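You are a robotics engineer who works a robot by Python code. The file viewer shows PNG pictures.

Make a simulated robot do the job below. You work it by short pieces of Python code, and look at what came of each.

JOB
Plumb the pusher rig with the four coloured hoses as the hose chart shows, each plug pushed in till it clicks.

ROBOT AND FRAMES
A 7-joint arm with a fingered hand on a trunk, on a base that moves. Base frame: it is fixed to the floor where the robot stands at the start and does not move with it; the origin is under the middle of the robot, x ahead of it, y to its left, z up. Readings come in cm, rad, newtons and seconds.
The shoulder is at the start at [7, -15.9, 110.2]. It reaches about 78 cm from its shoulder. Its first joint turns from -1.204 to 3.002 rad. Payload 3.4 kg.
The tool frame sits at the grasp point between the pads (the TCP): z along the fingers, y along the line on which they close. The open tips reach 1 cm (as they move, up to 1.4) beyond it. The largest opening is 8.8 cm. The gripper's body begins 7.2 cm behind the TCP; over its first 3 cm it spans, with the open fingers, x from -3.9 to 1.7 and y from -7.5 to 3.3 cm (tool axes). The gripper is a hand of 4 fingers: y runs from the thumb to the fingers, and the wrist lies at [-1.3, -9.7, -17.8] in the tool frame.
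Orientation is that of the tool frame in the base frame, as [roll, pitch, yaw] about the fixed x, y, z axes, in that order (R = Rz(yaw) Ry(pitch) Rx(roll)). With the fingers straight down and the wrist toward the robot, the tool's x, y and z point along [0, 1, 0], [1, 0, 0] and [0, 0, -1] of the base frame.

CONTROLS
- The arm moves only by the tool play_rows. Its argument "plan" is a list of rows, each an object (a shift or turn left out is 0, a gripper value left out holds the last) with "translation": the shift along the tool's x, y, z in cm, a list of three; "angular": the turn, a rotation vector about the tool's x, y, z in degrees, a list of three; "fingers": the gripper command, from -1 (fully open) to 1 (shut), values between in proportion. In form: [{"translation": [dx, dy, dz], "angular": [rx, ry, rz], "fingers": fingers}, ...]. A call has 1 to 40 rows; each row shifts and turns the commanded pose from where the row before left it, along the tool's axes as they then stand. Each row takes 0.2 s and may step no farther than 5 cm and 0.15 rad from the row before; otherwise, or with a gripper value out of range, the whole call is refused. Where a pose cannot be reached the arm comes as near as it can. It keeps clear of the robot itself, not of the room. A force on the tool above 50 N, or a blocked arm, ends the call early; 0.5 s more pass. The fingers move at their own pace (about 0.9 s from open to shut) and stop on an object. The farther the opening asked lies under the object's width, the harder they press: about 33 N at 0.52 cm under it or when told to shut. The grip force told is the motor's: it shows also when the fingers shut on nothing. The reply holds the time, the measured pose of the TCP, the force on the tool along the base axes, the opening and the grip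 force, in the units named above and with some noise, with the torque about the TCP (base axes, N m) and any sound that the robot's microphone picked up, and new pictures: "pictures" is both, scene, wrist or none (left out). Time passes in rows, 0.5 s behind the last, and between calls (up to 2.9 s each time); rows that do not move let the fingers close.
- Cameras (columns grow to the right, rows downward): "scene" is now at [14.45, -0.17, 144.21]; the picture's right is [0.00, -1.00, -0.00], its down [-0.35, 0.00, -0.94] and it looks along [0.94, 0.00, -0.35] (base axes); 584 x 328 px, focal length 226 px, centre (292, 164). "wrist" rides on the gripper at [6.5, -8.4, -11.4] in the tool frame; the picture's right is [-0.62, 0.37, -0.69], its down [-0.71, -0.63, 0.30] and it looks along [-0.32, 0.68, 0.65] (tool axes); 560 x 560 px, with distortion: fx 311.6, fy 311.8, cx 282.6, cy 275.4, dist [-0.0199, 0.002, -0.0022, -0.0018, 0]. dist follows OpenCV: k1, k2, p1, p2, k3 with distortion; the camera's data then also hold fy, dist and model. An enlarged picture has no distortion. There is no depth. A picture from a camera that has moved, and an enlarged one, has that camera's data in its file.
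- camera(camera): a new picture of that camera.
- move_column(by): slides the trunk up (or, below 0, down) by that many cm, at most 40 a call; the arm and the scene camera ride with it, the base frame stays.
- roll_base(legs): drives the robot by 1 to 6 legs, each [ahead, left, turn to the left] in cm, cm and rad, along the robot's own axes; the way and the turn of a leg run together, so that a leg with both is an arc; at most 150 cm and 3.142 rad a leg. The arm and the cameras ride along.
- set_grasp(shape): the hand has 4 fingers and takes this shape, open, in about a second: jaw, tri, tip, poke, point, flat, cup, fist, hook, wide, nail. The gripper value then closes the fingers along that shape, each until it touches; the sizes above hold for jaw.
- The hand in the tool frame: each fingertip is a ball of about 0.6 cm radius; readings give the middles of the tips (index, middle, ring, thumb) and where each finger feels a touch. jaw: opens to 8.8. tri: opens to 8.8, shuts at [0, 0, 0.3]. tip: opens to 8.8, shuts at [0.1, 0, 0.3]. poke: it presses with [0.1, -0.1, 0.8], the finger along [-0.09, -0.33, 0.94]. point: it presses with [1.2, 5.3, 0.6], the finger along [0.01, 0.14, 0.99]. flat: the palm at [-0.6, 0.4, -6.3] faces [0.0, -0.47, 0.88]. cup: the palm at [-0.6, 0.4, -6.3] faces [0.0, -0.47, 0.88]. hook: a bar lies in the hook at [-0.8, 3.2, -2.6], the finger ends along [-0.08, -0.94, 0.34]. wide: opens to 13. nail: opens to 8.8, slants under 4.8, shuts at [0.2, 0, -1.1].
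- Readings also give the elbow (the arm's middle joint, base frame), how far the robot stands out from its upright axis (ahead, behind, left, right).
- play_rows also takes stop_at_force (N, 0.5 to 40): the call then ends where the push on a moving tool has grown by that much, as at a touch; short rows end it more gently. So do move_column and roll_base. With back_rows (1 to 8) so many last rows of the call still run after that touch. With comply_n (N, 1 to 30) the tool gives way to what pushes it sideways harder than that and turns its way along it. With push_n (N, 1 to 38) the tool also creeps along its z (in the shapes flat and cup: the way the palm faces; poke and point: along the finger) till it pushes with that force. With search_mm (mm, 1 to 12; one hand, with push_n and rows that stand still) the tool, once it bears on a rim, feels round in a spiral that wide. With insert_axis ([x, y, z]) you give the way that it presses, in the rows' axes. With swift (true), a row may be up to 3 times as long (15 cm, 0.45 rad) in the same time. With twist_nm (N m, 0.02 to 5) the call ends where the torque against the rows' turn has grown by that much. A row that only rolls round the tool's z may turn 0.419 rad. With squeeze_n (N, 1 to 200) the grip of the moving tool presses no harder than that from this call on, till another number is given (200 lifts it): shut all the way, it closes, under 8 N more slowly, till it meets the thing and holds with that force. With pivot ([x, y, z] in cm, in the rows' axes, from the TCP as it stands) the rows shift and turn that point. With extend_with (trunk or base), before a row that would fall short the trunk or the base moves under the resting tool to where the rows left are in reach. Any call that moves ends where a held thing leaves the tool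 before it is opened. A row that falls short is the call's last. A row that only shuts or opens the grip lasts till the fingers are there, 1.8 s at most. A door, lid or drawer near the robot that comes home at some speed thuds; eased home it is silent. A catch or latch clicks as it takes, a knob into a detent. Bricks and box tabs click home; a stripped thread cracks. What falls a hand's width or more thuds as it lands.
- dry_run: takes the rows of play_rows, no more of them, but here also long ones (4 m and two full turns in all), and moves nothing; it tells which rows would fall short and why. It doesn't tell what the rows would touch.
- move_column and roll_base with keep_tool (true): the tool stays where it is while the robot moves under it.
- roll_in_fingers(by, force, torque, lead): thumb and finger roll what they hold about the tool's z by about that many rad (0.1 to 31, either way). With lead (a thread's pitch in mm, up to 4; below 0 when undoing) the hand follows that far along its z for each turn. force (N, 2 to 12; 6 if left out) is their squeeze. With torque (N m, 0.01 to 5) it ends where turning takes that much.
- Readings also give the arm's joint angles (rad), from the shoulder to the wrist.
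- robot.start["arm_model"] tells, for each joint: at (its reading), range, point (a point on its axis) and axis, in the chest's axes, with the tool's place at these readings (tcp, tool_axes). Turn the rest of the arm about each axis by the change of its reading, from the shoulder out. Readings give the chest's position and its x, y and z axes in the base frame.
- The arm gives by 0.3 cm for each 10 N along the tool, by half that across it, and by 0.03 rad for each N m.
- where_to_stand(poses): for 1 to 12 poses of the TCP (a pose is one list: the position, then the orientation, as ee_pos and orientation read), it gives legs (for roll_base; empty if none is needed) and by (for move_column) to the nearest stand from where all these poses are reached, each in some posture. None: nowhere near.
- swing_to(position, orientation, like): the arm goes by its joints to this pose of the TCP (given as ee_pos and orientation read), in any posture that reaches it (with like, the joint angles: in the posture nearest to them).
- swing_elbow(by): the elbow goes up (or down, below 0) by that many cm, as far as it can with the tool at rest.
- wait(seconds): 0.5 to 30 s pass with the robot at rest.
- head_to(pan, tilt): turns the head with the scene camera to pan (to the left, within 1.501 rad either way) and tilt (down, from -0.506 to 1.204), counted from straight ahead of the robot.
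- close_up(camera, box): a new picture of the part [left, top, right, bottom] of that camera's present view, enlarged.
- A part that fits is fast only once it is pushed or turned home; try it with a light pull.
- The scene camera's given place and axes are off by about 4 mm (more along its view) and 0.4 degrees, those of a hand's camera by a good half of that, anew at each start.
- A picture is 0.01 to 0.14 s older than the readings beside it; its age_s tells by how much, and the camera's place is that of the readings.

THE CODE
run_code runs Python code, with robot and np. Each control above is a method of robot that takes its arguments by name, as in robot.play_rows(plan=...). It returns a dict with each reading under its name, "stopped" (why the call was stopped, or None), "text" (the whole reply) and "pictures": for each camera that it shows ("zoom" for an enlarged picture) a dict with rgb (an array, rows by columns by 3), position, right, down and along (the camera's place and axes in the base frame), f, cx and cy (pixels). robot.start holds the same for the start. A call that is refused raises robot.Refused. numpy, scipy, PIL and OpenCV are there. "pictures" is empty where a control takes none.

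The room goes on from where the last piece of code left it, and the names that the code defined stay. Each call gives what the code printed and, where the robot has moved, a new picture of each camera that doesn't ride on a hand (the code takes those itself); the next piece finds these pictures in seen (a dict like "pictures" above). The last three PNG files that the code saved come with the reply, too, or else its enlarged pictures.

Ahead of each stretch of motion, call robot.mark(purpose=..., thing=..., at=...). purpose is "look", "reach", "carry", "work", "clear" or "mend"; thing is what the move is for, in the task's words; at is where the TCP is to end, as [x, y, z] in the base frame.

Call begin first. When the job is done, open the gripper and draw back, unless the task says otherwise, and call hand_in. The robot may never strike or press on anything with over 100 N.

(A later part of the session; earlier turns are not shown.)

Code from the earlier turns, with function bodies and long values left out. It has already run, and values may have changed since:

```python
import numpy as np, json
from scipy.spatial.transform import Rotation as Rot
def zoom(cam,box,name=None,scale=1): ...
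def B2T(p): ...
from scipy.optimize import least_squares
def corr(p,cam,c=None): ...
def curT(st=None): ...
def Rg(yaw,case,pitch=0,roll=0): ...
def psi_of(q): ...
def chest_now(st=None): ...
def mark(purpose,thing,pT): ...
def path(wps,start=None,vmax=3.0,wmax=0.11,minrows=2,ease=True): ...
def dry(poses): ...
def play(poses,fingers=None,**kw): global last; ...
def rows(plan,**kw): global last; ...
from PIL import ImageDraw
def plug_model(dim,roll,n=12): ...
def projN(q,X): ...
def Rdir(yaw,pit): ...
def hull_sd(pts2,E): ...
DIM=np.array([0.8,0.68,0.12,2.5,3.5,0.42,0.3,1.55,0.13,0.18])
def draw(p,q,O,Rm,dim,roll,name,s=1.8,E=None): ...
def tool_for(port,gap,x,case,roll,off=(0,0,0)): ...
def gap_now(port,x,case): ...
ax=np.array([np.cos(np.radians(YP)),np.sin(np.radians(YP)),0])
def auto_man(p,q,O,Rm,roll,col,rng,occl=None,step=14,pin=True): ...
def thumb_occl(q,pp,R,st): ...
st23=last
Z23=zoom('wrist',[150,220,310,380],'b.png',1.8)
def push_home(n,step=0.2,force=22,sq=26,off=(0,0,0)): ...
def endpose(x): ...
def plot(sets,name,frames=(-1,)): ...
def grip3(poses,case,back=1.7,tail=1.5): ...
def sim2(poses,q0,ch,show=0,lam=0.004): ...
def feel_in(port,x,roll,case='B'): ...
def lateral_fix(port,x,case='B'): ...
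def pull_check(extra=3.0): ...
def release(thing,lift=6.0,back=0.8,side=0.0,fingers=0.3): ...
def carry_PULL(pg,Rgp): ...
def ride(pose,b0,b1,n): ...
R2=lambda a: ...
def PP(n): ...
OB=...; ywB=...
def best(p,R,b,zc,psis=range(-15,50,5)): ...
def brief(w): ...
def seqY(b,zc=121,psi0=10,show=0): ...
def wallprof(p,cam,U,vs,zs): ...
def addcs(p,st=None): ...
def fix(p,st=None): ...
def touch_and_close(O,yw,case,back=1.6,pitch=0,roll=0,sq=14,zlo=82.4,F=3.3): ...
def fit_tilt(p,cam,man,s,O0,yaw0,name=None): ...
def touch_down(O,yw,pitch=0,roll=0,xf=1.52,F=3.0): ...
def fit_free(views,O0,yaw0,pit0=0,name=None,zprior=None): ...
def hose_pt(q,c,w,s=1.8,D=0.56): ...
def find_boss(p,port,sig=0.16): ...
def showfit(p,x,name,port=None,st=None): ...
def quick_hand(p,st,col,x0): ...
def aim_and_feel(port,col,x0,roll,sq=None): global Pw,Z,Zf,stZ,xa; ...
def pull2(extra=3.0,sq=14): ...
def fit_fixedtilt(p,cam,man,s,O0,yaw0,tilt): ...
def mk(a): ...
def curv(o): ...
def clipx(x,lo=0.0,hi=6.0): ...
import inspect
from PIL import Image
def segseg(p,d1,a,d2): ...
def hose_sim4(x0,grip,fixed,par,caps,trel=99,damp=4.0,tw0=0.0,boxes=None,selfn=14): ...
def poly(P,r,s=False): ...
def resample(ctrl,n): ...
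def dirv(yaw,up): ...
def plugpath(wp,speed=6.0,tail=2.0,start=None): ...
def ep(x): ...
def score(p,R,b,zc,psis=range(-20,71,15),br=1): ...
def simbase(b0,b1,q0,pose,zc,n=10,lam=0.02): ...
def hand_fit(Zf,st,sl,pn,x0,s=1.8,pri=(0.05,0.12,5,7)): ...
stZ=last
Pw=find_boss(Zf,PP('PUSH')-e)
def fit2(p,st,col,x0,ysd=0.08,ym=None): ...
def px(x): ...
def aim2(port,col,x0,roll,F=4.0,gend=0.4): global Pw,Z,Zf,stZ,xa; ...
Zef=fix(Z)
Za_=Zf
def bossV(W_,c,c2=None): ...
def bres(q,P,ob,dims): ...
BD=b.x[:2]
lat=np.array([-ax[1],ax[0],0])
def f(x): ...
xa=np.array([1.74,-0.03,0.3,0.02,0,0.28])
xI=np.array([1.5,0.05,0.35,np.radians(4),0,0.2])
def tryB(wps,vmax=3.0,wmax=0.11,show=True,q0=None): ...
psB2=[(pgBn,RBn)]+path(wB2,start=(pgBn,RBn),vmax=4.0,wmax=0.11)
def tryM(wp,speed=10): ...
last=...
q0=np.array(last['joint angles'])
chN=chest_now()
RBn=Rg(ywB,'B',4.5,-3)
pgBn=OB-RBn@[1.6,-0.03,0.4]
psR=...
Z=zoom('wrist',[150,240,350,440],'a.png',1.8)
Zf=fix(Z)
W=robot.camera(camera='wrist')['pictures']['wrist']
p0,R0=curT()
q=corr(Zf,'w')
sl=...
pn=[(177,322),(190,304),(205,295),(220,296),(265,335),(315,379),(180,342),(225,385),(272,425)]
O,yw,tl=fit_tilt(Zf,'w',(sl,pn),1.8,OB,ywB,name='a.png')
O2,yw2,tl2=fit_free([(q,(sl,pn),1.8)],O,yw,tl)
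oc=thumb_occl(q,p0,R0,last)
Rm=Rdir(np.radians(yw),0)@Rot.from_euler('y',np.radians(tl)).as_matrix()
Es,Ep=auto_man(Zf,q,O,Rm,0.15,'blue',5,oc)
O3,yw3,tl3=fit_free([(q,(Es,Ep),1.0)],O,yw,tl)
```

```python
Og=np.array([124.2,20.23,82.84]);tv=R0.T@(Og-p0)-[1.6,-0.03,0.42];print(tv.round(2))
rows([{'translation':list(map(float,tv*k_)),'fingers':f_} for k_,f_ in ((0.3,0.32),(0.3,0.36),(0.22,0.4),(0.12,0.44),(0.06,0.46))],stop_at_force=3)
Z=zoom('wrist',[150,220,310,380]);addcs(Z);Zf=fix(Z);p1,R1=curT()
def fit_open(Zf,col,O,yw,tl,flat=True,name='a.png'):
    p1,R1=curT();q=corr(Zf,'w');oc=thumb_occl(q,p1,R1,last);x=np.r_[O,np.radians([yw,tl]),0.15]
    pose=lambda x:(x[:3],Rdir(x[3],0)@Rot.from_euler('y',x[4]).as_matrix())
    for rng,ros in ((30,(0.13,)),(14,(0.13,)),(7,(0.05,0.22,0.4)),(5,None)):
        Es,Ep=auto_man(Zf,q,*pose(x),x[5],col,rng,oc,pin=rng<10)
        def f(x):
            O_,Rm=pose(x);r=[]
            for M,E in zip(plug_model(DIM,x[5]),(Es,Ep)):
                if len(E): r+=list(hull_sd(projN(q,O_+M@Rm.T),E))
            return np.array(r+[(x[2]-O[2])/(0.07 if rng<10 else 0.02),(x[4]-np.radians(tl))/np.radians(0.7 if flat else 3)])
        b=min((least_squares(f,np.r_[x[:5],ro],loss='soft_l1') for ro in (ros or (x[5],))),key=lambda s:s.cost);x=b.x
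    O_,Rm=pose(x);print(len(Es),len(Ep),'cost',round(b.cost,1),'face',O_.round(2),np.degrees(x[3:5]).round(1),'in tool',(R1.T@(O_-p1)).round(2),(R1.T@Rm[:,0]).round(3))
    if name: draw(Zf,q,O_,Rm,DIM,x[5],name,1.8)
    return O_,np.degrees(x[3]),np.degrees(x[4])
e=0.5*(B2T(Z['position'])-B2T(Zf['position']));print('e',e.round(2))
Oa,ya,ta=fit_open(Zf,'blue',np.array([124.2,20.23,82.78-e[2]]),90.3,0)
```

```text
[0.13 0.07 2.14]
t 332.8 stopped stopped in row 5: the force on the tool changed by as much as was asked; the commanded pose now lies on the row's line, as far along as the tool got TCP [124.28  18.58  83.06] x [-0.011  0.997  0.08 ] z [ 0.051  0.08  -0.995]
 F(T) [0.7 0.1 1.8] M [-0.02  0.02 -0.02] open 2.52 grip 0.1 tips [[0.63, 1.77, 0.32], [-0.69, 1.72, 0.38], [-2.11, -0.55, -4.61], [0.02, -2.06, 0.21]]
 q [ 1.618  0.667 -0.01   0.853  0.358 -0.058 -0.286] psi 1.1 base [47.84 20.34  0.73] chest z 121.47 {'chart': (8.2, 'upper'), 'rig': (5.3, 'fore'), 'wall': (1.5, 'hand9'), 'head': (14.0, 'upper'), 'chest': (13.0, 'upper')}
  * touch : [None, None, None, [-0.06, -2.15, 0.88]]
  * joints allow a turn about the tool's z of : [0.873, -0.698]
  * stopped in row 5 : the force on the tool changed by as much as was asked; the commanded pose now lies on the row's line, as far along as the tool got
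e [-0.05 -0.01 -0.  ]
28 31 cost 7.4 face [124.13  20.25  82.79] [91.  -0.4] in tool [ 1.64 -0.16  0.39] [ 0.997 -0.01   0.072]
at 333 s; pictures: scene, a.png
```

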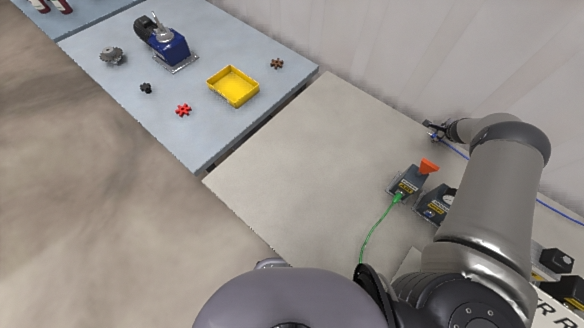

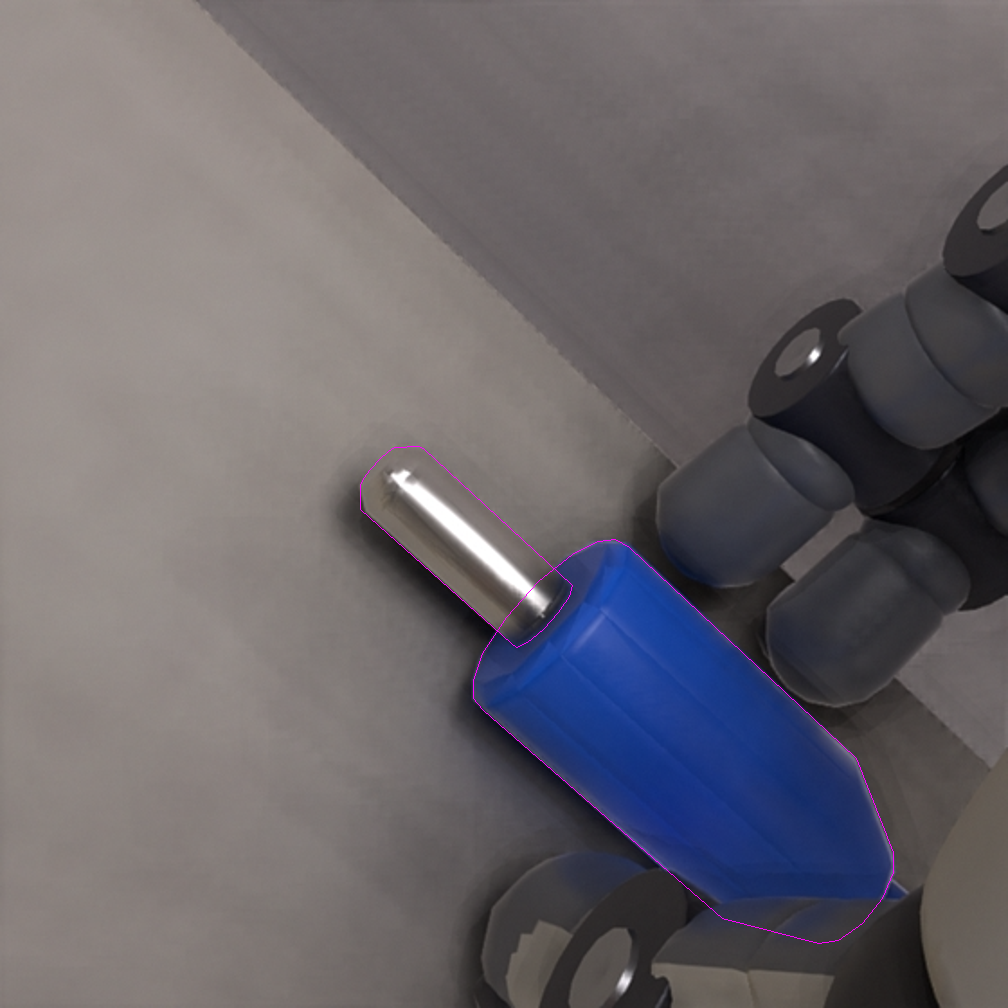

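```python
rows([{'translation':[0.04,-0.1,-0.07],'fingers':0.56},{'fingers':1.0}],squeeze_n=7)
Z=zoom('wrist',[150,220,310,380]);addcs(Z);Zf=fix(Z)
xh,ns,npn,cost=fit2(Zf,last,'blue',np.array([1.6,-0.05,0.42,0,-0.07,0.15]));print(ns,npn,round(cost,1),px(xh));showfit(Zf,xh,'a.png')
```

```text
t 334.7 stopped None TCP [124.18  18.74  83.22] x [-0.011  0.997  0.08 ] z [ 0.051  0.08  -0.995]
 F(T) [0.1 0.8 1.3] M [ 0.04 -0.    0.01] open 1.44 grip 6.8 tips [[0.73, 1.14, 0.24], [-0.8, 1.09, 0.25], [-2.09, -0.36, -5.53], [0.08, -1.35, 0.17]]
 q [ 1.634  0.668 -0.012  0.874  0.354 -0.045 -0.29 ] psi 1.6 base [47.84 20.34  0.73] chest z 121.47 {'chart': (8.4, 'upper'), 'rig': (5.4, 'fore'), 'wall': (1.6, 'hand9'), 'head': (14.0, 'upper'), 'chest': (13.1, 'upper')}
  * touch : [[0.83, 0.83, 0.31], [-0.75, 0.75, 0.32], None, [0.02, -0.82, 0.18]]
  * joints allow a turn about the tool's z of : [0.873, -0.698]
24 32 4.2 [ 1.61 -0.06  0.38] [ 0.5 -2.1 11.8] tip [ 3.21 -0.05  0.44] c [ 0.   -0.08  0.33]
in hand [ 1.61 -0.06  0.38] yaw,pitch,roll [ 0.5 -2.1 11.8] tip [ 3.21 -0.05  0.44]
at 335 s; pictures: scene, a.png
```

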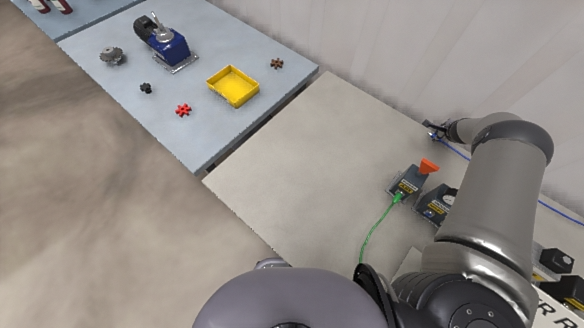

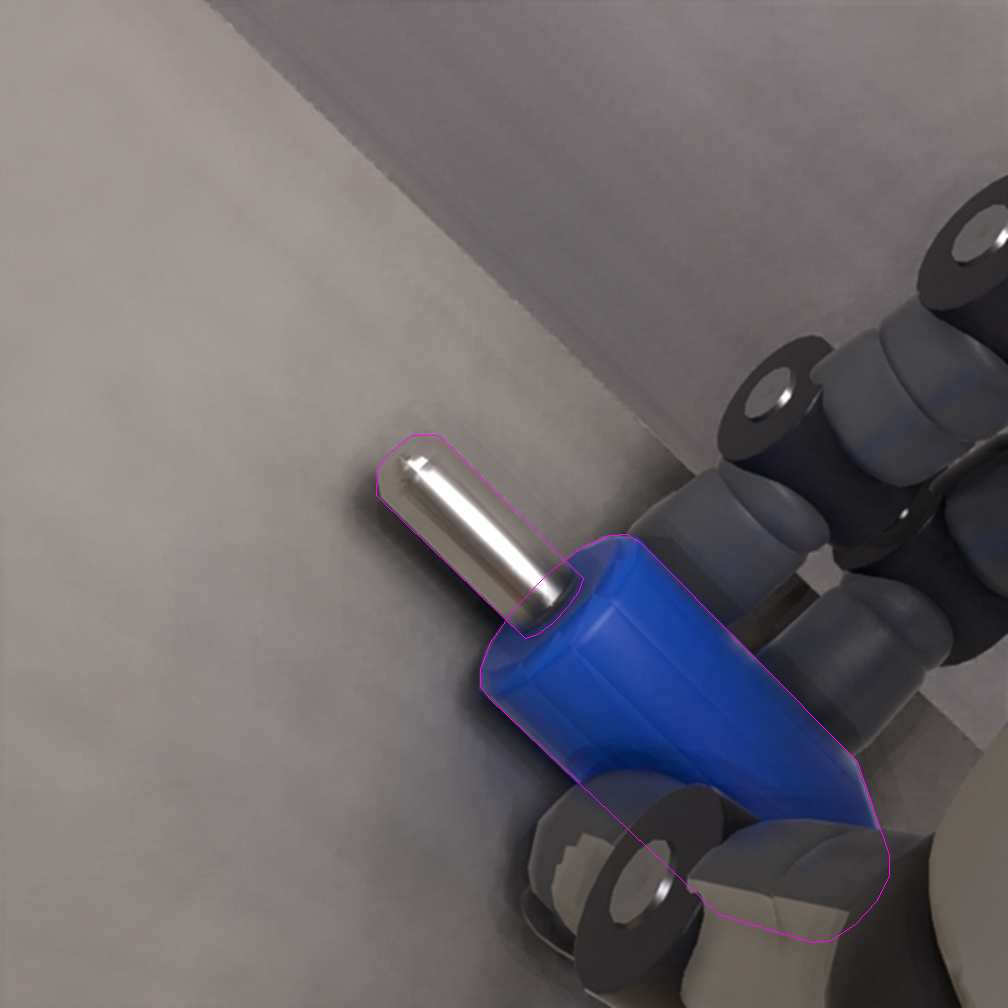

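```python
sB=curT();q0=np.array(last['joint angles']);chN=chest_now()
xI=np.array([1.52,0.08,0.38,np.radians(4),np.radians(0),0.2]);peI,ReI=tool_for(PP('IN')+[0,0.03,0],2.15,xI,'B',6)
wB3=[((123,20.5,86.5),Rg(91,'B',13,-5)),((116,42,97),Rg(92,'B',31,-5)),((104,59,114),Rg(82,'B',48,-8)),((91,58,121),Rg(66,'B',54,-8)),((89.5,42,110.5),Rg(40,'B',37,-3)),((90,22,98),Rg(10,'B',13,0))]
tailI=[((90,6,93),Rg(-22,'B',6,1)),((90.2,-7.3,90),Rg(-25,'B',1,2)),((90.1,-7,87.9),Rg(-5,'B',-1,4)),(peI-ax*0.45+[0,0,0.05],ReI),(peI,ReI)]
oB3,lgB3,psB3=tryB(wB3+tailI,vmax=4.0,wmax=0.12)
for lam in (0.02,0.004):
    qs,w=sim2(psB3[1:]+[tool_for('IN',0,xI,'B',6)],q0,chN,show=4 if lam==0.02 else 0,lam=lam);print(brief(w),w['wall'],w['chest'])
print(dry(psB3[1:41])['text'][:200]);print(dry(psB3[2::2])['text'][:200])
plot([oB3[:,0][::4],oB3[-1]],'a.png')
```

```text
46 rows [[104.0, 37.0, 83.0, 39.0, 4.0], [109.0, 32.0, 83.0, 25.0, 4.0], [101.0, 39.0, 83.0, 48.0, 4.0], [101.0, 38.0, 83.0, 40.0, 4.0], [104.0, 37.0, 83.0, 42.0, 4.0], [106.0, 35.0, 83.0, 33.0, 3.0]]
 pitch M [-158.  -43.  -68.  -69.  -91. -111. -128. -151. -130. -150. -184. -180.
 -125.  -86.  -59.  -17.  -41.  -52.]
 yaw M [-115.   -0.   -1.   -5.   -6.   -5.  -20.   17.   68.   66.   98.  124.
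  166.  238.  305.  343.  336.  341.]
 Fmax [ 82.  73.  86.  97. 103. 101.]
   3 [121.   26.2  90.2] [ 1.95  0.54 -0.23  1.27  2.21 -0.25 -1.93] psi -2 jm (0.65, 5) chart (13.2, 'upper') rig (7.6, 'fore')
   7 [116.6  40.7  96.2] [ 2.07  0.23 -0.22  1.41  2.49 -0.3  -1.86] psi -5 jm (0.37, 5) chart (16.3, 'upper') rig (11.3, 'fore')
   11 [110.9  53.  105.5] [ 2.21 -0.2  -0.28  1.51  2.8  -0.28 -1.63] psi -20 jm (0.06, 5) chart (17.6, 'upper') rig (22.7, 'fore')
   15 [102.6  59.  115.1] [ 2.52 -0.38 -0.05  1.67  0.62  0.25  0.82] psi -19 jm (0.03, 2) chart (17.6, 'upper') rig (32.6, 'fore')
   19 [ 90.7  57.4 120.7] [ 2.82 -0.24  0.5   1.88  1.58  0.83  0.05] psi -3 jm (0.15, 1) chart (17.6, 'upper') rig (34.9, 'upper')
   23 [ 89.5  43.6 111.5] [ 2.71 -0.    0.59  2.17  1.71  1.18  0.19] psi 13 jm (0.26, 1) chart (17.6, 'upper') rig (23.9, 'hand9')
   27 [ 89.8  30.6 102.7] [2.59 0.2  0.39 2.34 1.78 1.15 0.29] psi 21 jm (0.18, 4) chart (17.6, 'upper') rig (10.4, 'hand9')
   31 [90.  17.8 96.4] [2.53 0.47 0.02 2.37 1.75 1.07 0.27] psi 23 jm (0.14, 4) chart (9.1, 'hand2') rig (6.8, 'hand8')
   35 [90.   4.7 92.7] [ 2.63  0.68 -0.48  2.27  1.78  0.91  0.14] psi 16 jm (0.25, 4) chart (6.0, 'hand3') rig (3.9, 'hand4')
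   39 [90.2 -7.3 89.4] [ 2.6   0.78 -0.88  2.09  1.72  0.6  -0.22] psi -1 jm (0.37, 1) chart (5.5, 'fore') rig (2.9, 'hand4')
   43 [90.1 -5.3 87.4] [ 2.55  0.8  -0.87  2.2   1.05  0.51  0.08] psi -3 jm (0.31, 4) chart (2.0, 'fore') rig (1.6, 'cam')
   45 [92.7 -5.3 87.3] [ 2.48  0.77 -0.82  2.12  1.19  0.46 -0.04] psi -4 jm (0.4, 4) chart (4.3, 'fore') rig (1.4, 'hand9')
{'chart': (2.0, 'fore', 43), 'rig': (1.4, 'hand9', 45), 'head': (-2.0, 'upper', 18), 'jm': (0.0, 5, 12), '-step': (-2.57, '', 13)} (2.0, 'hand9', 0) (4.8, 'upper', 16)
{'chart': (2.0, 'fore', 43), 'rig': (1.4, 'hand9', 45), 'head': (-3.6, 'upper', 18), 'jm': (0.01, 2, 15), '-step': (-2.59, '', 13)} (2.0, 'hand9', 0) (4.8, 'upper', 17)
dry: every row is in reach
every row is in reach
fingertips at the last pose, as now bent (base frame): [[90.9, 0.1, 89.0], [89.4, 0.6, 89.0], [88.4, 2.1, 94.8], [90.9, 2.7, 89.2]]
dry: every row is in reach
every row is in reach
fingertips at the last pose, as now bent (base frame): [[91.1, 2.4, 86.9], [89.6, 2.3, 86.9], [88.1, 2.9, 92.8], [90.1, 4.8, 87.2]]
at 335 s; pictures: scene, a.png
```

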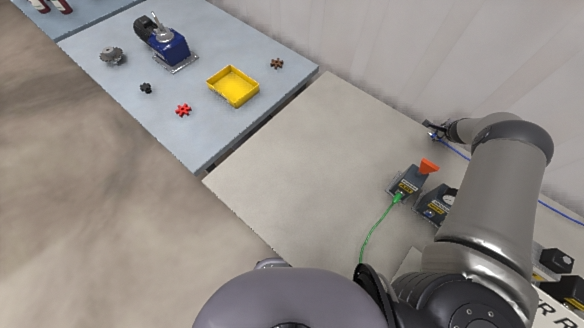

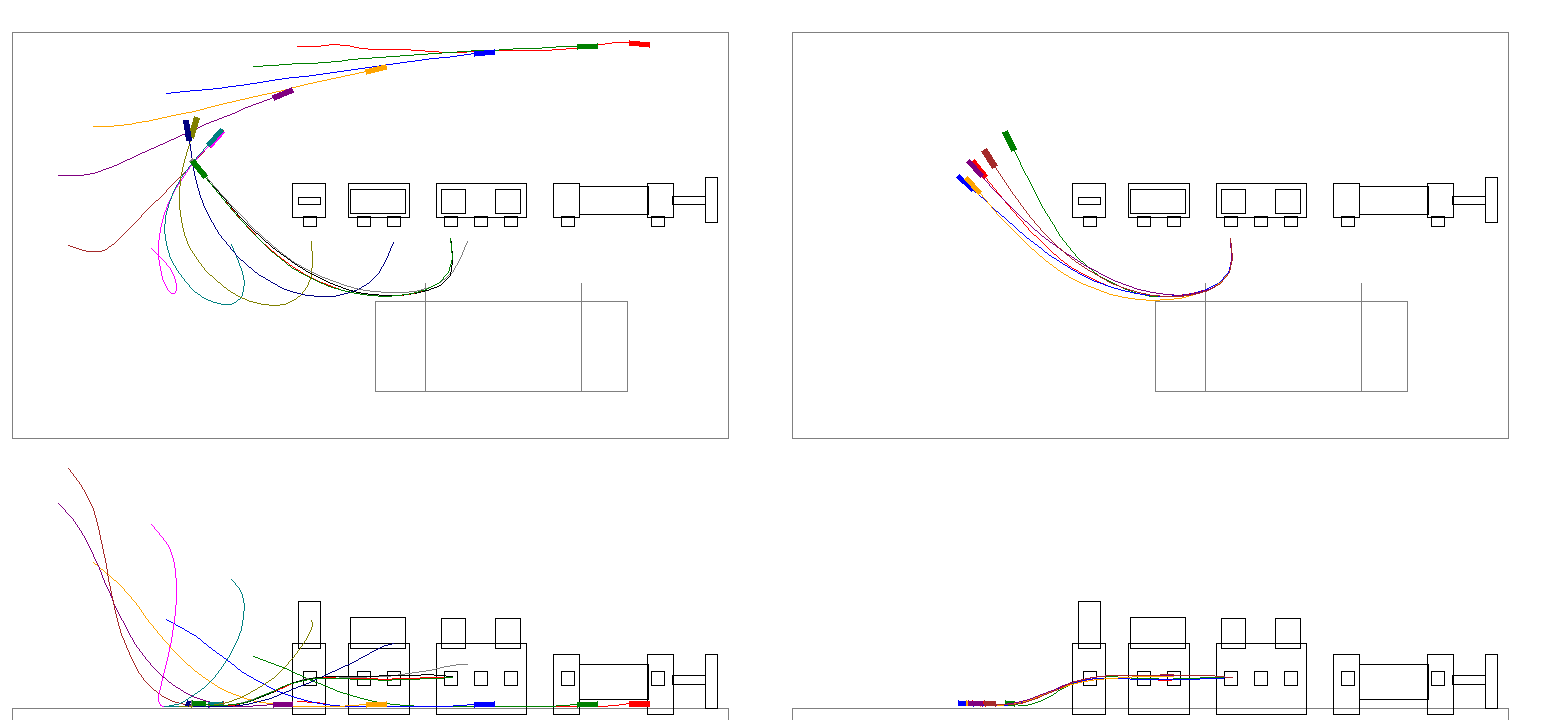

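```python
for vi,(a1,a2,a3) in enumerate([(((122.3,19.6,87),Rg(90.5,'B',5,-11)),((115,42,97),Rg(88,'B',27,-13)),((104,59,114),Rg(78,'B',46,-12))),
                 (((122,20,87),Rg(86,'B',5,-11)),((115,42,97),Rg(80,'B',27,-12)),((104,59,114),Rg(74,'B',46,-10))),
                 (((121.5,20.5,87),Rg(88,'B',6,-14)),((114,42,97),Rg(85,'B',25,-18)),((104,59,114),Rg(76,'B',46,-14)))]):
    wB3=[a1,a2,a3,((91,58,121),Rg(64,'B',54,-8)),((89.5,42,110.5),Rg(40,'B',37,-3)),((90,22,98),Rg(10,'B',13,0))]
    ps=path(wB3+tailI,vmax=4.0,wmax=0.12)
    for lam in (0.02,0.004):
        qs,w=sim2(ps,q0,chN,lam=lam);print(vi,len(ps),w['jm'],w['-step'],w['head'],w['chest'],[q[[1,4,5]].round(2).tolist() for q in qs[:16:3]])
```

```text
0 45 (0.14, 4, 31) (-0.21, '', 1) (7.1, 'upper', 18) (8.4, 'upper', 18) [[0.71, 0.24, 0.11], [0.73, 0.18, 0.37], [0.57, 0.33, 0.47], [0.42, 0.52, 0.56], [0.24, 0.83, 0.64], [0.15, 0.99, 0.8]]
0 45 (0.14, 4, 31) (-0.21, '', 1) (5.8, 'upper', 20) (8.0, 'upper', 19) [[0.71, 0.24, 0.11], [0.73, 0.18, 0.37], [0.57, 0.33, 0.47], [0.42, 0.52, 0.56], [0.24, 0.83, 0.64], [0.15, 0.99, 0.8]]
1 45 (0.14, 4, 31) (-0.22, '', 1) (6.7, 'upper', 18) (8.3, 'upper', 18) [[0.68, 0.36, 0.1], [0.66, 0.38, 0.42], [0.5, 0.54, 0.53], [0.35, 0.72, 0.61], [0.18, 0.99, 0.67], [0.1, 1.09, 0.8]]
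1 45 (0.14, 4, 31) (-0.22, '', 1) (5.0, 'upper', 19) (7.8, 'upper', 19) [[0.68, 0.36, 0.1], [0.66, 0.38, 0.42], [0.5, 0.54, 0.53], [0.35, 0.72, 0.61], [0.18, 0.99, 0.67], [0.1, 1.09, 0.8]]
2 45 (0.14, 4, 31) (-0.23, '', 1) (8.0, 'upper', 19) (8.7, 'upper', 19) [[0.71, 0.31, 0.11], [0.74, 0.23, 0.51], [0.59, 0.36, 0.65], [0.45, 0.53, 0.74], [0.26, 0.81, 0.78], [0.18, 0.95, 0.88]]
2 45 (0.12, 1, 37) (-0.23, '', 1) (7.2, 'upper', 20) (8.4, 'upper', 19) [[0.71, 0.31, 0.11], [0.74, 0.23, 0.51], [0.59, 0.36, 0.65], [0.45, 0.53, 0.74], [0.26, 0.81, 0.78], [0.18, 0.95, 0.88]]
at 335 s; pictures: none, as the robot has not moved
```

```python
exec(inspect.getsource(find_boss).replace('def find_boss','def find_boss2').replace('0.22,-0.8,1.2','0.205,-0.8,1.104').replace('0.28,0.9,1.2','0.26,0.899,1.104').replace('0.28,-0.9,1.2','0.26,-0.899,1.104').replace('0.22,0,1.2','0.205,0,1.104'))
print('check',(find_boss2(Zef,PP('PUSH'))-PP('PUSH')).round(2),(find_boss2(Za_,PP('PUSH'))-PP('PUSH')).round(2),(find_boss2(fix(Z23,st23),PP('AIR'))-PP('AIR')).round(2))
def aim3(port,col,x0,roll,F=4.0,gend=0.65,bias=-0.05):
    global Z,Zf,stZ,xa,Pw
    Z=zoom('wrist',[150,220,310,380]);addcs(Z);Zf=fix(Z);stZ=last
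    xa,ns,npn,cost=fit2(Zf,last,col,x0)
    e=0.5*(B2T(Z['position'])-B2T(Zf['position']));P0=PP(port)-e+[0,0.06,0];Pb=find_boss2(Zf,P0,sig=0.14);dv=float(np.clip(Pb[1]-P0[1],-0.2,0.2));Pw=P0+[np.clip(Pb[0]-P0[0],-0.1,0.1),0.65*dv,-0.45*dv]
    sane=ns>=16 and npn>=12 and cost<18 and abs(np.degrees(xa[3]))<16 and -10<np.degrees(xa[4])<13 and 1.2<xa[0]<1.95
    print('fit',ns,npn,round(cost,1),px(xa),'boss-PP',(Pb-PP(port)).round(2),'e',e.round(2),'sane',sane);g0=gap_now(Pw,xa,'B')
    if not sane: return None
    p0,R0=curT();Rt=tool_for(Pw,2,xa,'B',roll)[1];rv=(Rot.from_matrix(R0).inv()*Rot.from_matrix(Rt)).as_rotvec();an=np.linalg.norm(rv);Rt=R0@Rot.from_rotvec(rv*max(0,an-np.radians(2))/max(an,1e-6)).as_matrix()
    tipT=xa[:3]+1.6*Rdir(xa[3],xa[4])[:,0];at=lambda g:(Pw+lat*bias-(g-1.6)*ax-Rt@tipT,Rt)
    ps=path([at(min(1.9,max(g0,1.8)))],vmax=0.3,wmax=0.05,minrows=1,ease=False)+[at(g) for g in (1.76,1.64,1.52,1.40,1.26,1.1,0.9,gend)]
    play(ps,stop_at_force=F);return gap_now(Pw,xa,'B')
wB3=[((122.3,19.6,87),Rg(90.5,'B',5,-11)),((115,42,97),Rg(88,'B',27,-13)),((104,59,114),Rg(78,'B',46,-12)),((91,58,121),Rg(64,'B',54,-8)),((89.5,42,110.5),Rg(40,'B',37,-3)),((90,24,99),Rg(13,'B',16,0))]
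ps=path(wB3,vmax=4.0,wmax=0.12);qs,w=sim2(ps,q0,chN,lam=0.02);print(len(ps),brief(w));dtx=dry(ps)['text']
if dtx.startswith('every row') and w['rig'][0]>3 and w['jm'][0]>0.1:
    mark('carry','blue hose plug to valve IN',peI)
    play(ps,squeeze_n=11)
    Z=zoom('wrist',[150,220,310,380]);addcs(Z);Zf=fix(Z)
    xh,ns,npn,cost=fit2(Zf,last,'blue',np.array([1.57,-0.02,0.33,0.02,0.02,0.2]));print(ns,npn,round(cost,1),px(xh));showfit(Zf,xh,'a.png')
    cz=xh[2]+xh[0]*np.tan(xh[4])
    if last['stopped'] is None and cost<14 and ns>=16 and -7<np.degrees(xh[4])<6 and 0.15<cz<0.5 and abs(np.degrees(xh[3]))<8 and xh[0]>1.42:
        xI=xh+[-0.05,0.12,0,np.radians(3),0,0];peI,ReI=tool_for(PP('IN')+[0,0.03,0],2.25,xI,'B',6)
        tailI=[((90,6,93),Rg(-22,'B',6,1)),((90.2,-7.3,90),Rg(-25,'B',1,2)),((90.1,-7,87.9),Rg(-5,'B',-1,4)),(peI-ax*0.45+[0,0,0.05],ReI),(peI,ReI)]
        ps=path(tailI,vmax=3.0,wmax=0.12);qs,w=sim2(ps,np.array(last['joint angles']),chest_now(),lam=0.02);print(len(ps),brief(w))
        if w['chart'][0]>0.8 and w['rig'][0]>0.7 and w['jm'][0]>0.05:
            play(ps,squeeze_n=18)
            mark('work','blue hose plug into valve IN',peI+ax*2.25)
            g=aim3('IN','blue',xI,6);print('g',g);showfit(Zf,xa,'a.png',None,stZ)
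            Z2=zoom('wrist',[165,235,285,355],'b.png',1.8)
```

```text
check [0.08 0.1  0.  ] [0.13 0.09 0.  ] [-0.07  0.08  0.  ]
31 {'chart': (9.5, 'upper', 0), 'rig': (5.1, 'fore', 3), 'head': (7.2, 'upper', 18), 'jm': (0.15, 4, 28), '-step': (-0.21, '', 1)}
dry: every row is in reach
t 341.6 stopped None TCP [89.62 23.8  98.7 ] x [0.937 0.217 0.275] z [ 0.268  0.064 -0.961]
 F(T) [-0.1 -0.4  0. ] M [-0.01 -0.04 -0.01] open 1.31 grip 10.8 tips [[0.73, 1.14, 0.24], [-0.8, 1.09, 0.25], [-2.09, -0.36, -5.53], [0.11, -1.19, 0.15]]
 q [2.473 0.501 0.307 2.374 1.676 1.286 0.323] psi 34.0 base [47.83 20.34  0.73] chest z 121.37 {'chart': (13.2, 'hand2'), 'rig': (7.2, 'hand9'), 'wall': (37.6, 'cam'), 'head': (13.1, 'upper'), 'chest': (12.0, 'upper')}
  * touch : [[0.82, 0.76, 0.31], [-0.81, 0.76, 0.27], None, [0.01, -0.84, 0.22]]
  * joints allow a turn about the tool's z of : [2.443, -0.349]
27 30 10.6 [1.6  0.02 0.34] [ 0.8  2.7 10.5] tip [3.2  0.05 0.27] c [0.   0.   0.42]
in hand [1.6  0.02 0.34] yaw,pitch,roll [ 0.8  2.7 10.5] tip [3.2  0.05 0.27]
17 {'chart': (2.6, 'fore', 15), 'rig': (1.3, 'cam', 15), 'head': (13.2, 'upper', 0), 'jm': (0.12, 4, 1), '-step': (-0.17, '', 13)}
t 345.5 stopped None TCP [90.63 -5.33 87.7 ] x [ 0.996  0.077 -0.037] z [-0.045  0.101 -0.994]
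 F(T) [ 0.4 -1.1  0.5] M [ 0.02  0.04 -0.03] open 1.11 grip 17.9 tips [[0.73, 1.14, 0.24], [-0.8, 1.09, 0.25], [-2.09, -0.36, -5.53], [0.01, -1.14, 0.23]]
 q [ 2.501  0.747 -0.836  2.176  1.211  0.461 -0.065] psi -5.1 base [47.84 20.34  0.73] chest z 121.28 {'chart': (3.0, 'fore'), 'rig': (1.5, 'cam'), 'wall': (31.2, 'cam'), 'head': (14.0, 'upper'), 'chest': (14.1, 'upper')}
  * touch : [[0.73, 0.77, 0.24], [-0.8, 0.68, 0.16], None, [-0.03, -0.73, 0.28]]
  * joints allow a turn about the tool's z of : [2.094, -6.283]
fit 26 30 4.7 [1.6  0.14 0.52] [ 4.5 -2.3 12.4] tip [3.19 0.27 0.58] c [0.   0.02 0.45] boss-PP [0.04 0.16 0.03] e [-0.04 -0.01 -0.03] sane True
 face-port [-2.1  -0.24  0.17] dir [ 0.996  0.003 -0.085] tip lateral [-0.23  0.03]
t 349.0 stopped stopped in row 8: the force on the tool changed by as much as was asked; the commanded pose now lies on the row's line, as far along as the tool got TCP [91.18 -5.01 87.48] x [0.996 0.083 0.012] z [ 0.003  0.104 -0.995]
 F(T) [ 0.5  0.1 -0.7] M [-0.02 -0.01  0.  ] open 1.04 grip 17.9 tips [[0.85, 1.13, 0.26], [-0.63, 1.07, 0.3], [-2.09, -0.36, -5.53], [0.01, -1.14, 0.23]]
 q [ 2.539  0.782 -0.845  2.187  1.087  0.506  0.045] psi -2.6 base [47.84 20.34  0.73] chest z 121.28 {'chart': (2.6, 'fore'), 'rig': (1.6, 'cam'), 'wall': (31.3, 'cam'), 'head': (14.0, 'upper'), 'chest': (14.3, 'upper')}
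  * touch : [[0.76, 0.82, 0.27], [-0.74, 0.67, 0.28], None, [0.03, -0.78, 0.16]]
  * joints allow a turn about the tool's z of : [2.094, -6.283]
  * stopped in row 8 : the force on the tool changed by as much as was asked; the commanded pose now lies on the row's line, as far along as the tool got
 face-port [-1.52  0.09  0.02] dir [ 0.999  0.009 -0.036] tip lateral [ 0.1  -0.03]
g 1.5177026351941407
in hand [1.6  0.14 0.52] yaw,pitch,roll [ 4.5 -2.3 12.4] tip [3.19 0.27 0.58]
at 350 s; pictures: scene, a.png, b.png
```

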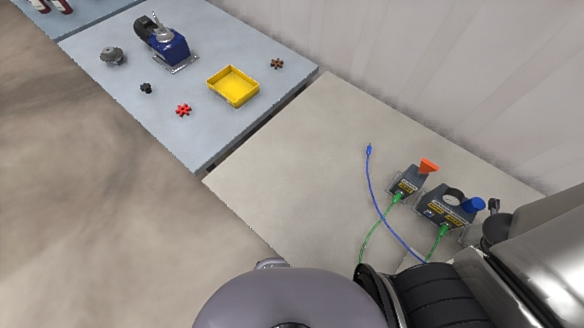

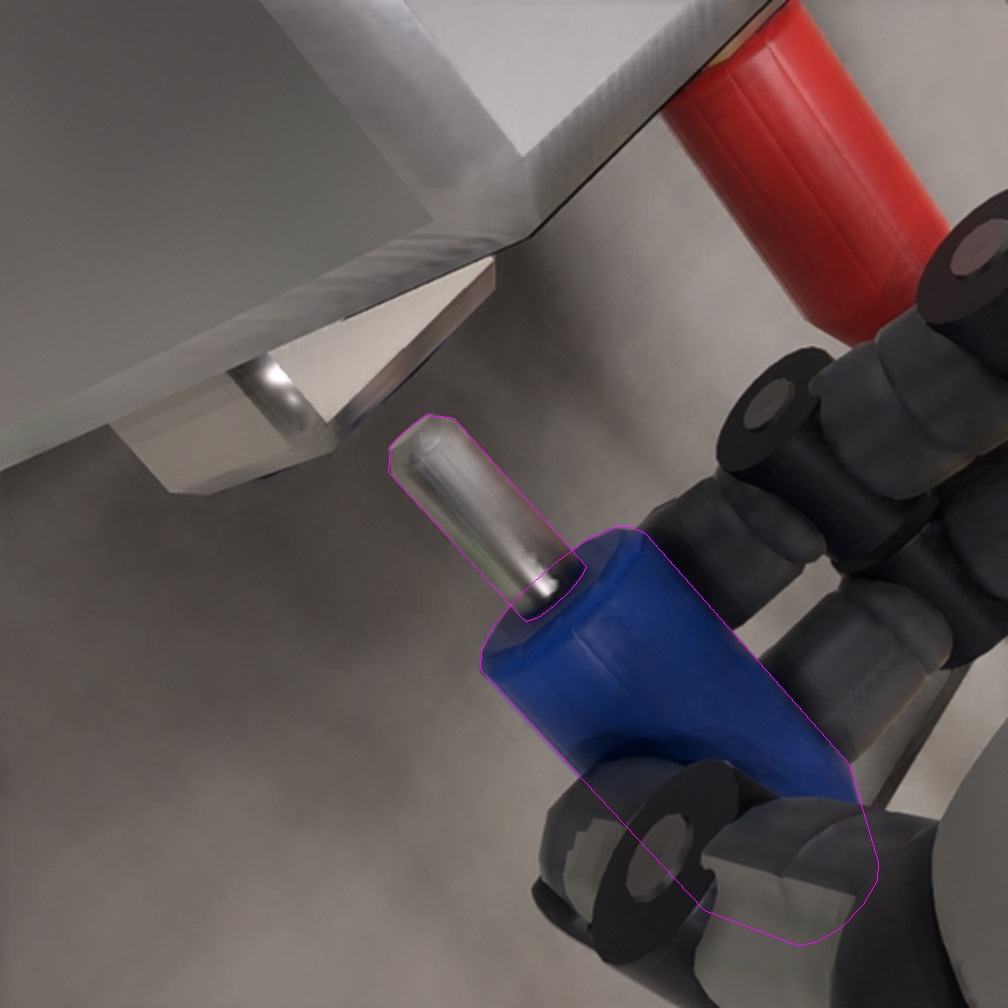

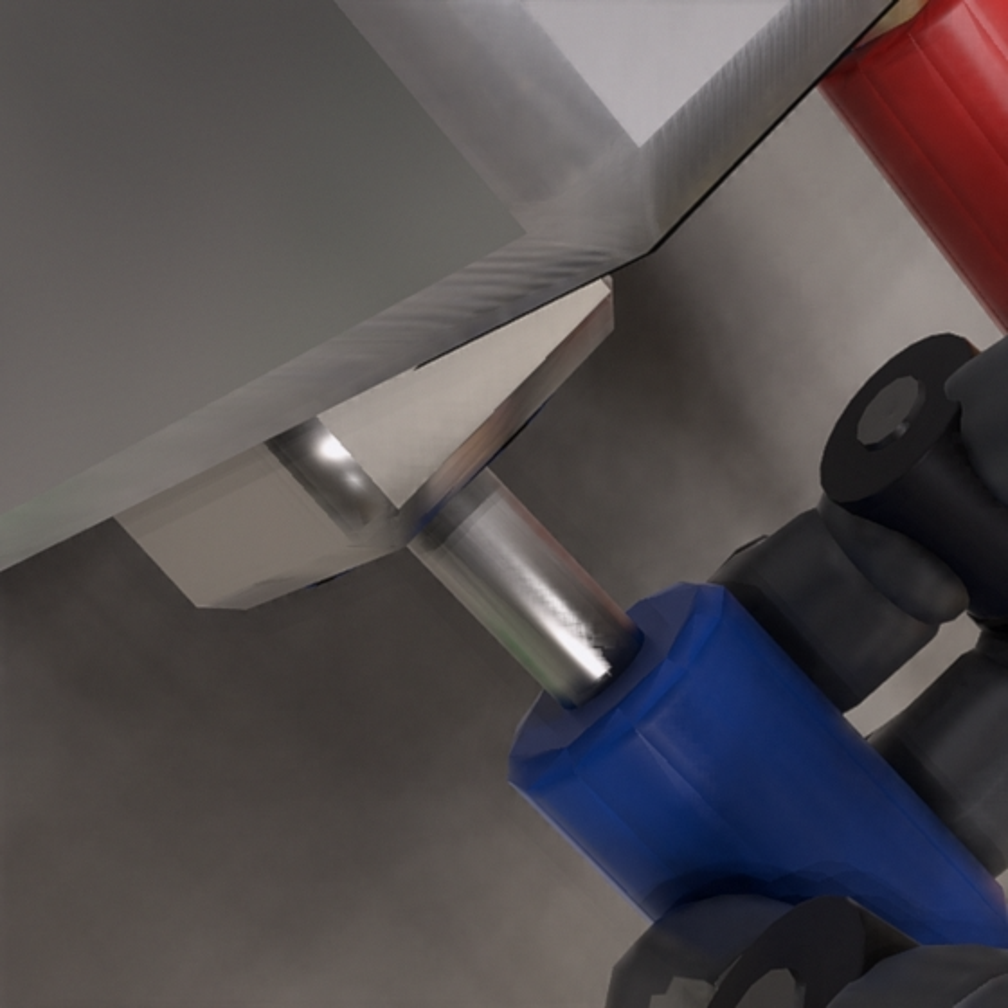

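```python
Z2f=fix(Z2);qN_=corr(Z2f,'w')
oN={k:np.array(v)/1.8 for k,v in {'TL':(399,507),'TR':(611,289),'LB':(197,606),'FLB':(245,609),'FTR':(612,331)}.items()}
b=least_squares(lambda P:np.r_[bres(qN_,P,oN,BD),(P[2]-PP('IN')[2])/0.1],PP('IN'));Pb=b.x;print((Pb-PP('IN')).round(2),round(b.cost,1))
Z=zoom('wrist',[150,220,310,380]);Zf=fix(Z);x_,ns,npn,cost=fit2(Zf,last,'blue',xa);print(ns,npn,round(cost,1),px(x_));gap_now(Pb,x_,'B')
showfit(Z2f,x_,'a.png')
im=Image.open('a.png');d=ImageDraw.Draw(im);th=np.linspace(0,2*np.pi,40)
d.line([tuple(a) for a in projN(qN_,Pb+np.column_stack([0*th,0.33*np.cos(th),0.33*np.sin(th)]))*1.8],fill='lime');im.save('a.png')
```

```text
[ 0.02  0.25 -0.06] 2.3
24 26 6.0 [1.69 0.12 0.51] [ 3.5  0.4 12.3] tip [3.29 0.21 0.5 ] c [0.   0.01 0.52]
 face-port [-1.4   0.    0.09] dir [1.    0.022 0.012] tip lateral [0.04 0.11]
in hand [1.69 0.12 0.51] yaw,pitch,roll [ 3.5  0.4 12.3] tip [3.29 0.21 0.5 ]
at 354 s; pictures: a.png
```

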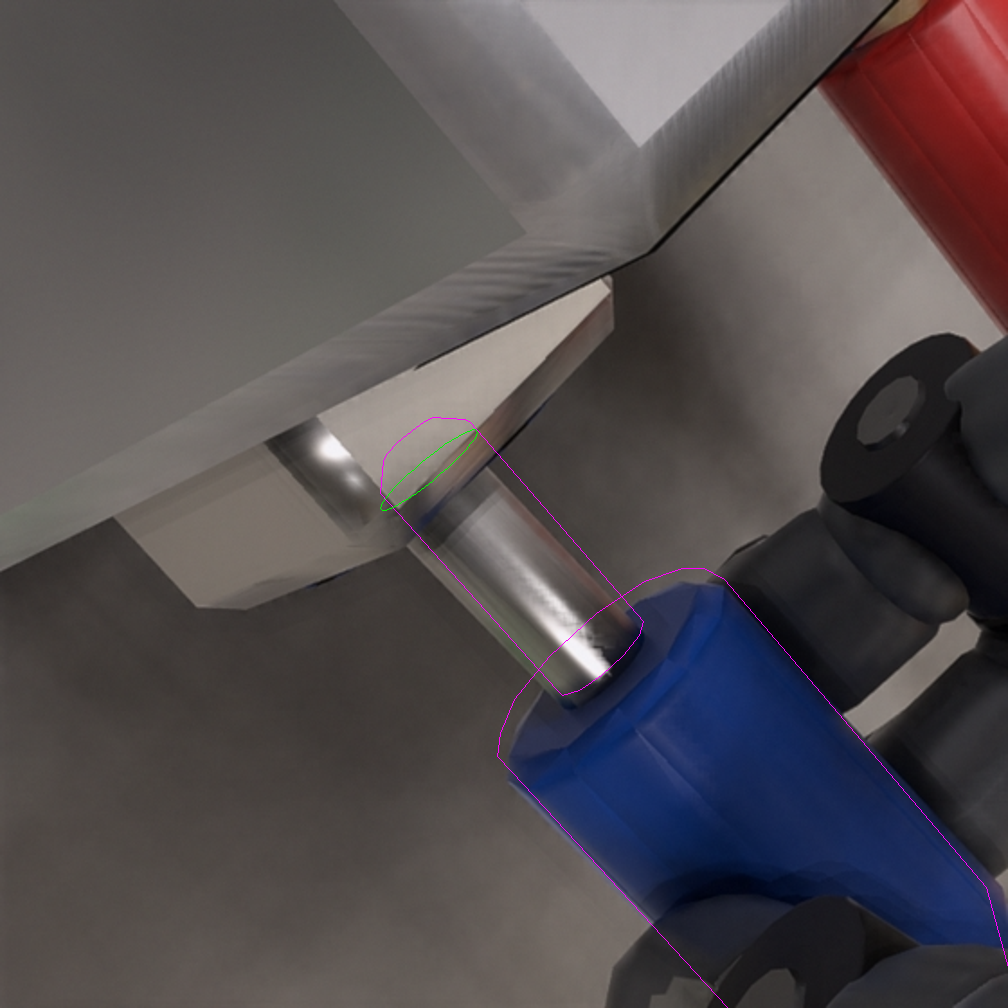

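```python
p0,R0=curT();xa=x_
play([(p0+ax*s_+np.array([0,0,-0.14])*min(1,(i+1)/4),R0) for i,s_ in enumerate((0.12,0.3,0.5,0.7,0.85))],stop_at_force=6,squeeze_n=14);g=gap_now(Pb,xa,'B');print('g',g)
Z=zoom('wrist',[150,220,310,380],'a.png',1.8)
```

```text
t 358.2 stopped stopped in row 5: the force on the tool changed by as much as was asked; the commanded pose now lies on the row's line, as far along as the tool got TCP [91.74 -5.01 87.38] x [0.996 0.083 0.012] z [ 0.003  0.104 -0.995]
 F(T) [-0.4 -1.   0.2] M [ 0.02 -0.03 -0.04] open 1.14 grip 14.8 tips [[0.68, 1.3, 0.32], [-0.63, 1.01, 0.32], [-2.09, -0.36, -5.53], [0.06, -1.13, 0.17]]
 q [ 2.519  0.78  -0.824  2.166  1.122  0.499  0.021] psi -2.6 base [47.84 20.34  0.73] chest z 121.28 {'chart': (3.1, 'fore'), 'rig': (1.5, 'cam'), 'wall': (30.8, 'cam'), 'head': (14.0, 'upper'), 'chest': (14.3, 'upper')}
  * touch : [[0.73, 0.75, 0.26], [-0.63, 0.63, 0.24], None, [0.13, -0.82, 0.17]]
  * joints allow a turn about the tool's z of : [2.094, -6.283]
  * stopped in row 5 : the force on the tool changed by as much as was asked; the commanded pose now lies on the row's line, as far along as the tool got
 face-port [-0.84  0.01 -0.01] dir [1.    0.022 0.012] tip lateral [0.04 0.01]
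g 0.8357818334459637
at 358 s; pictures: scene, a.png
```

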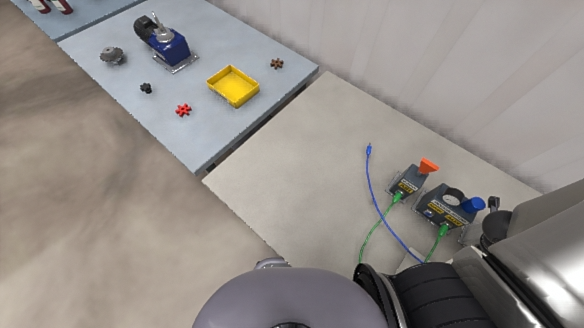

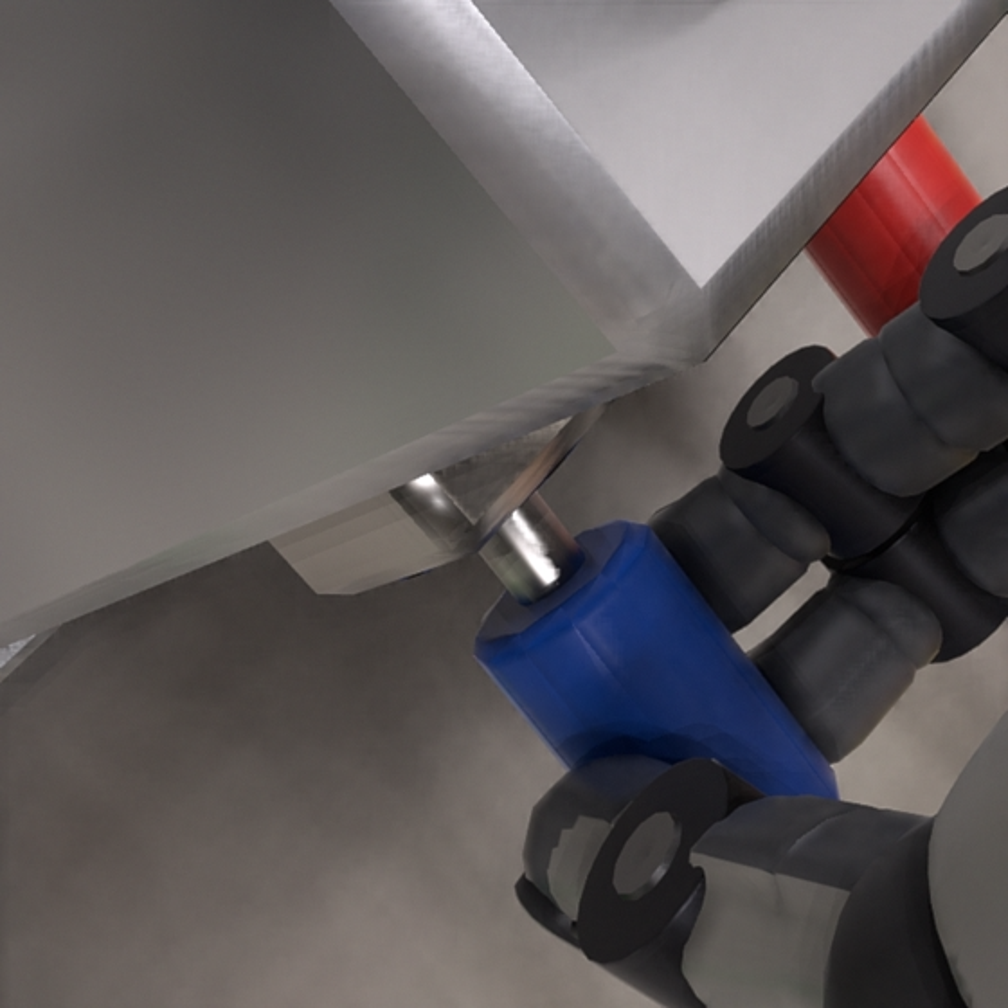

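```python
rows([{'angular':[0,0,1.5],'fingers':1.0},{'angular':[0,0,1.5],'translation':[0.05,0,0]}],squeeze_n=33)
ok=push_home(11,force=24,sq=33,off=lat*0.04);g=gap_now(Pb,xa,'B');print('snap',ok,'g',g)
if ok: print('held',pull2())
Z=zoom('wrist',[150,220,310,380],'a.png',1.8)
```

```text
t 359.1 stopped None TCP [91.7  -4.99 87.37] x [1.    0.027 0.012] z [ 0.009  0.105 -0.994]
 F(T) [-0.1 -0.8 -0.6] M [-0.01  0.01 -0.05] open 0.81 grip 32.9 tips [[0.76, 1.11, 0.32], [-0.57, 0.92, 0.31], [-2.09, -0.36, -5.53], [0.17, -1.13, 0.22]]
 q [ 2.503e+00  7.700e-01 -8.130e-01  2.152e+00  1.208e+00  4.850e-01
 -2.000e-03] psi -3.2 base [47.84 20.34  0.73] chest z 121.28 {'chart': (3.5, 'fore'), 'rig': (1.5, 'cam'), 'wall': (30.3, 'cam'), 'head': (14.0, 'upper'), 'chest': (14.2, 'upper')}
  * touch : [[0.71, 0.84, 0.25], [-0.6, 0.68, 0.33], None, [0.13, -0.86, 0.19]]
  * joints allow a turn about the tool's z of : [2.094, -6.283]
t 361.9 stopped None TCP [93.   -5.19 87.51] x [ 1.     0.024 -0.003] z [-0.006  0.104 -0.995]
 F(T) [-19.   -0.5   0.5] M [ 0.02  0.07 -0.17] open 0.75 grip 32.9 tips [[0.83, 1.06, 0.32], [-0.83, 1.14, 0.38], [-2.09, -0.36, -5.53], [-0.35, -1.07, 0.18]]
 q [ 2.457  0.757 -0.784  2.08   1.379  0.452 -0.157] psi -4.5 base [47.82 20.34  0.73] chest z 121.38 {'chart': (4.9, 'fore'), 'rig': (1.5, 'hand9'), 'wall': (28.8, 'cam'), 'head': (14.0, 'upper'), 'chest': (14.1, 'upper')}
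  * touch : [[0.87, 0.83, 0.31], [-0.9, 0.82, 0.32], None, [-0.25, -0.82, 0.23]]
  * joints allow a turn about the tool's z of : [2.094, -6.283]
  * heard : snap
 face-port [ 0.42 -0.28  0.1 ] dir [ 0.999 -0.037 -0.003] tip lateral [-0.34  0.09]
snap True g -0.41623040162839686
t 364.0 stopped stopped in row 8: the force on the tool changed by as much as was asked; the commanded pose now lies on the row's line, as far along as the tool got TCP [92.7  -5.25 87.29] x [0.999 0.033 0.007] z [ 0.003  0.106 -0.994]
 F(T) [-0.3  0.1 -0.1] M [-0.02  0.01  0.  ] open 1.08 grip 13.8 tips [[0.66, 1.09, 0.33], [-0.77, 1.14, 0.32], [-2.09, -0.36, -5.53], [-0.08, -1.2, 0.27]]
 q [ 2.477  0.754 -0.799  2.114  1.288  0.456 -0.075] psi -4.3 base [47.84 20.34  0.73] chest z 121.39 {'chart': (4.5, 'fore'), 'rig': (1.6, 'hand9'), 'wall': (29.2, 'cam'), 'head': (14.0, 'upper'), 'chest': (14.1, 'upper')}
  * touch : [[0.73, 0.84, 0.32], [-0.75, 0.74, 0.34], None, [-0.08, -0.75, 0.2]]
  * joints allow a turn about the tool's z of : [2.094, -6.283]
  * stopped in row 8 : the force on the tool changed by as much as was asked; the commanded pose now lies on the row's line, as far along as the tool got
moved [-0.3  -0.06 -0.22] of 1.72
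held True
at 364 s; pictures: scene, a.png
```

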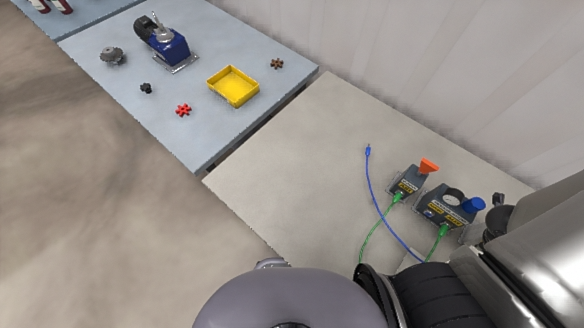

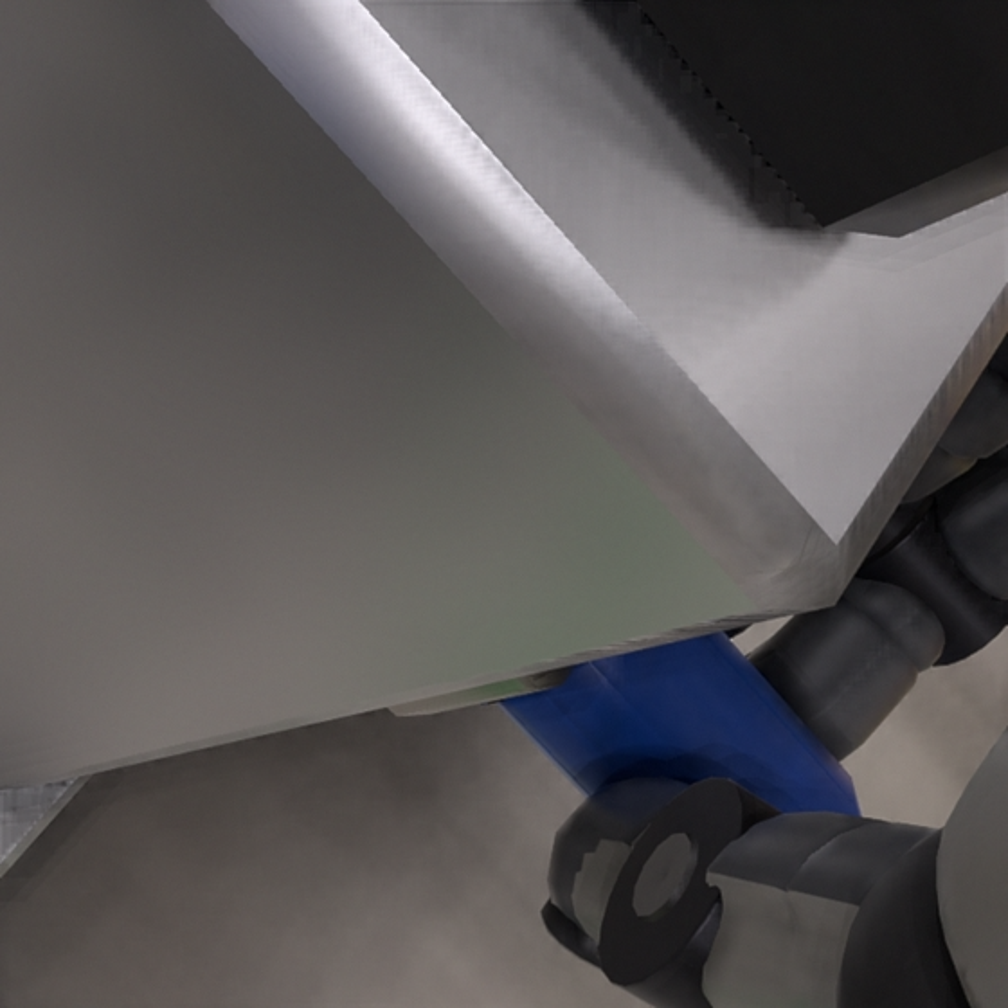

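```python
Zs=zoom('scene',[345,130,393,178],'a.png',2.6);Zdraw=Zs
print(Zs['rgb'].shape)
Zs2=zoom('scene',[330,120,520,270],'b.png',2.2)
```

```text
(328, 584, 3)
at 364 s; pictures: a.png, b.png
```

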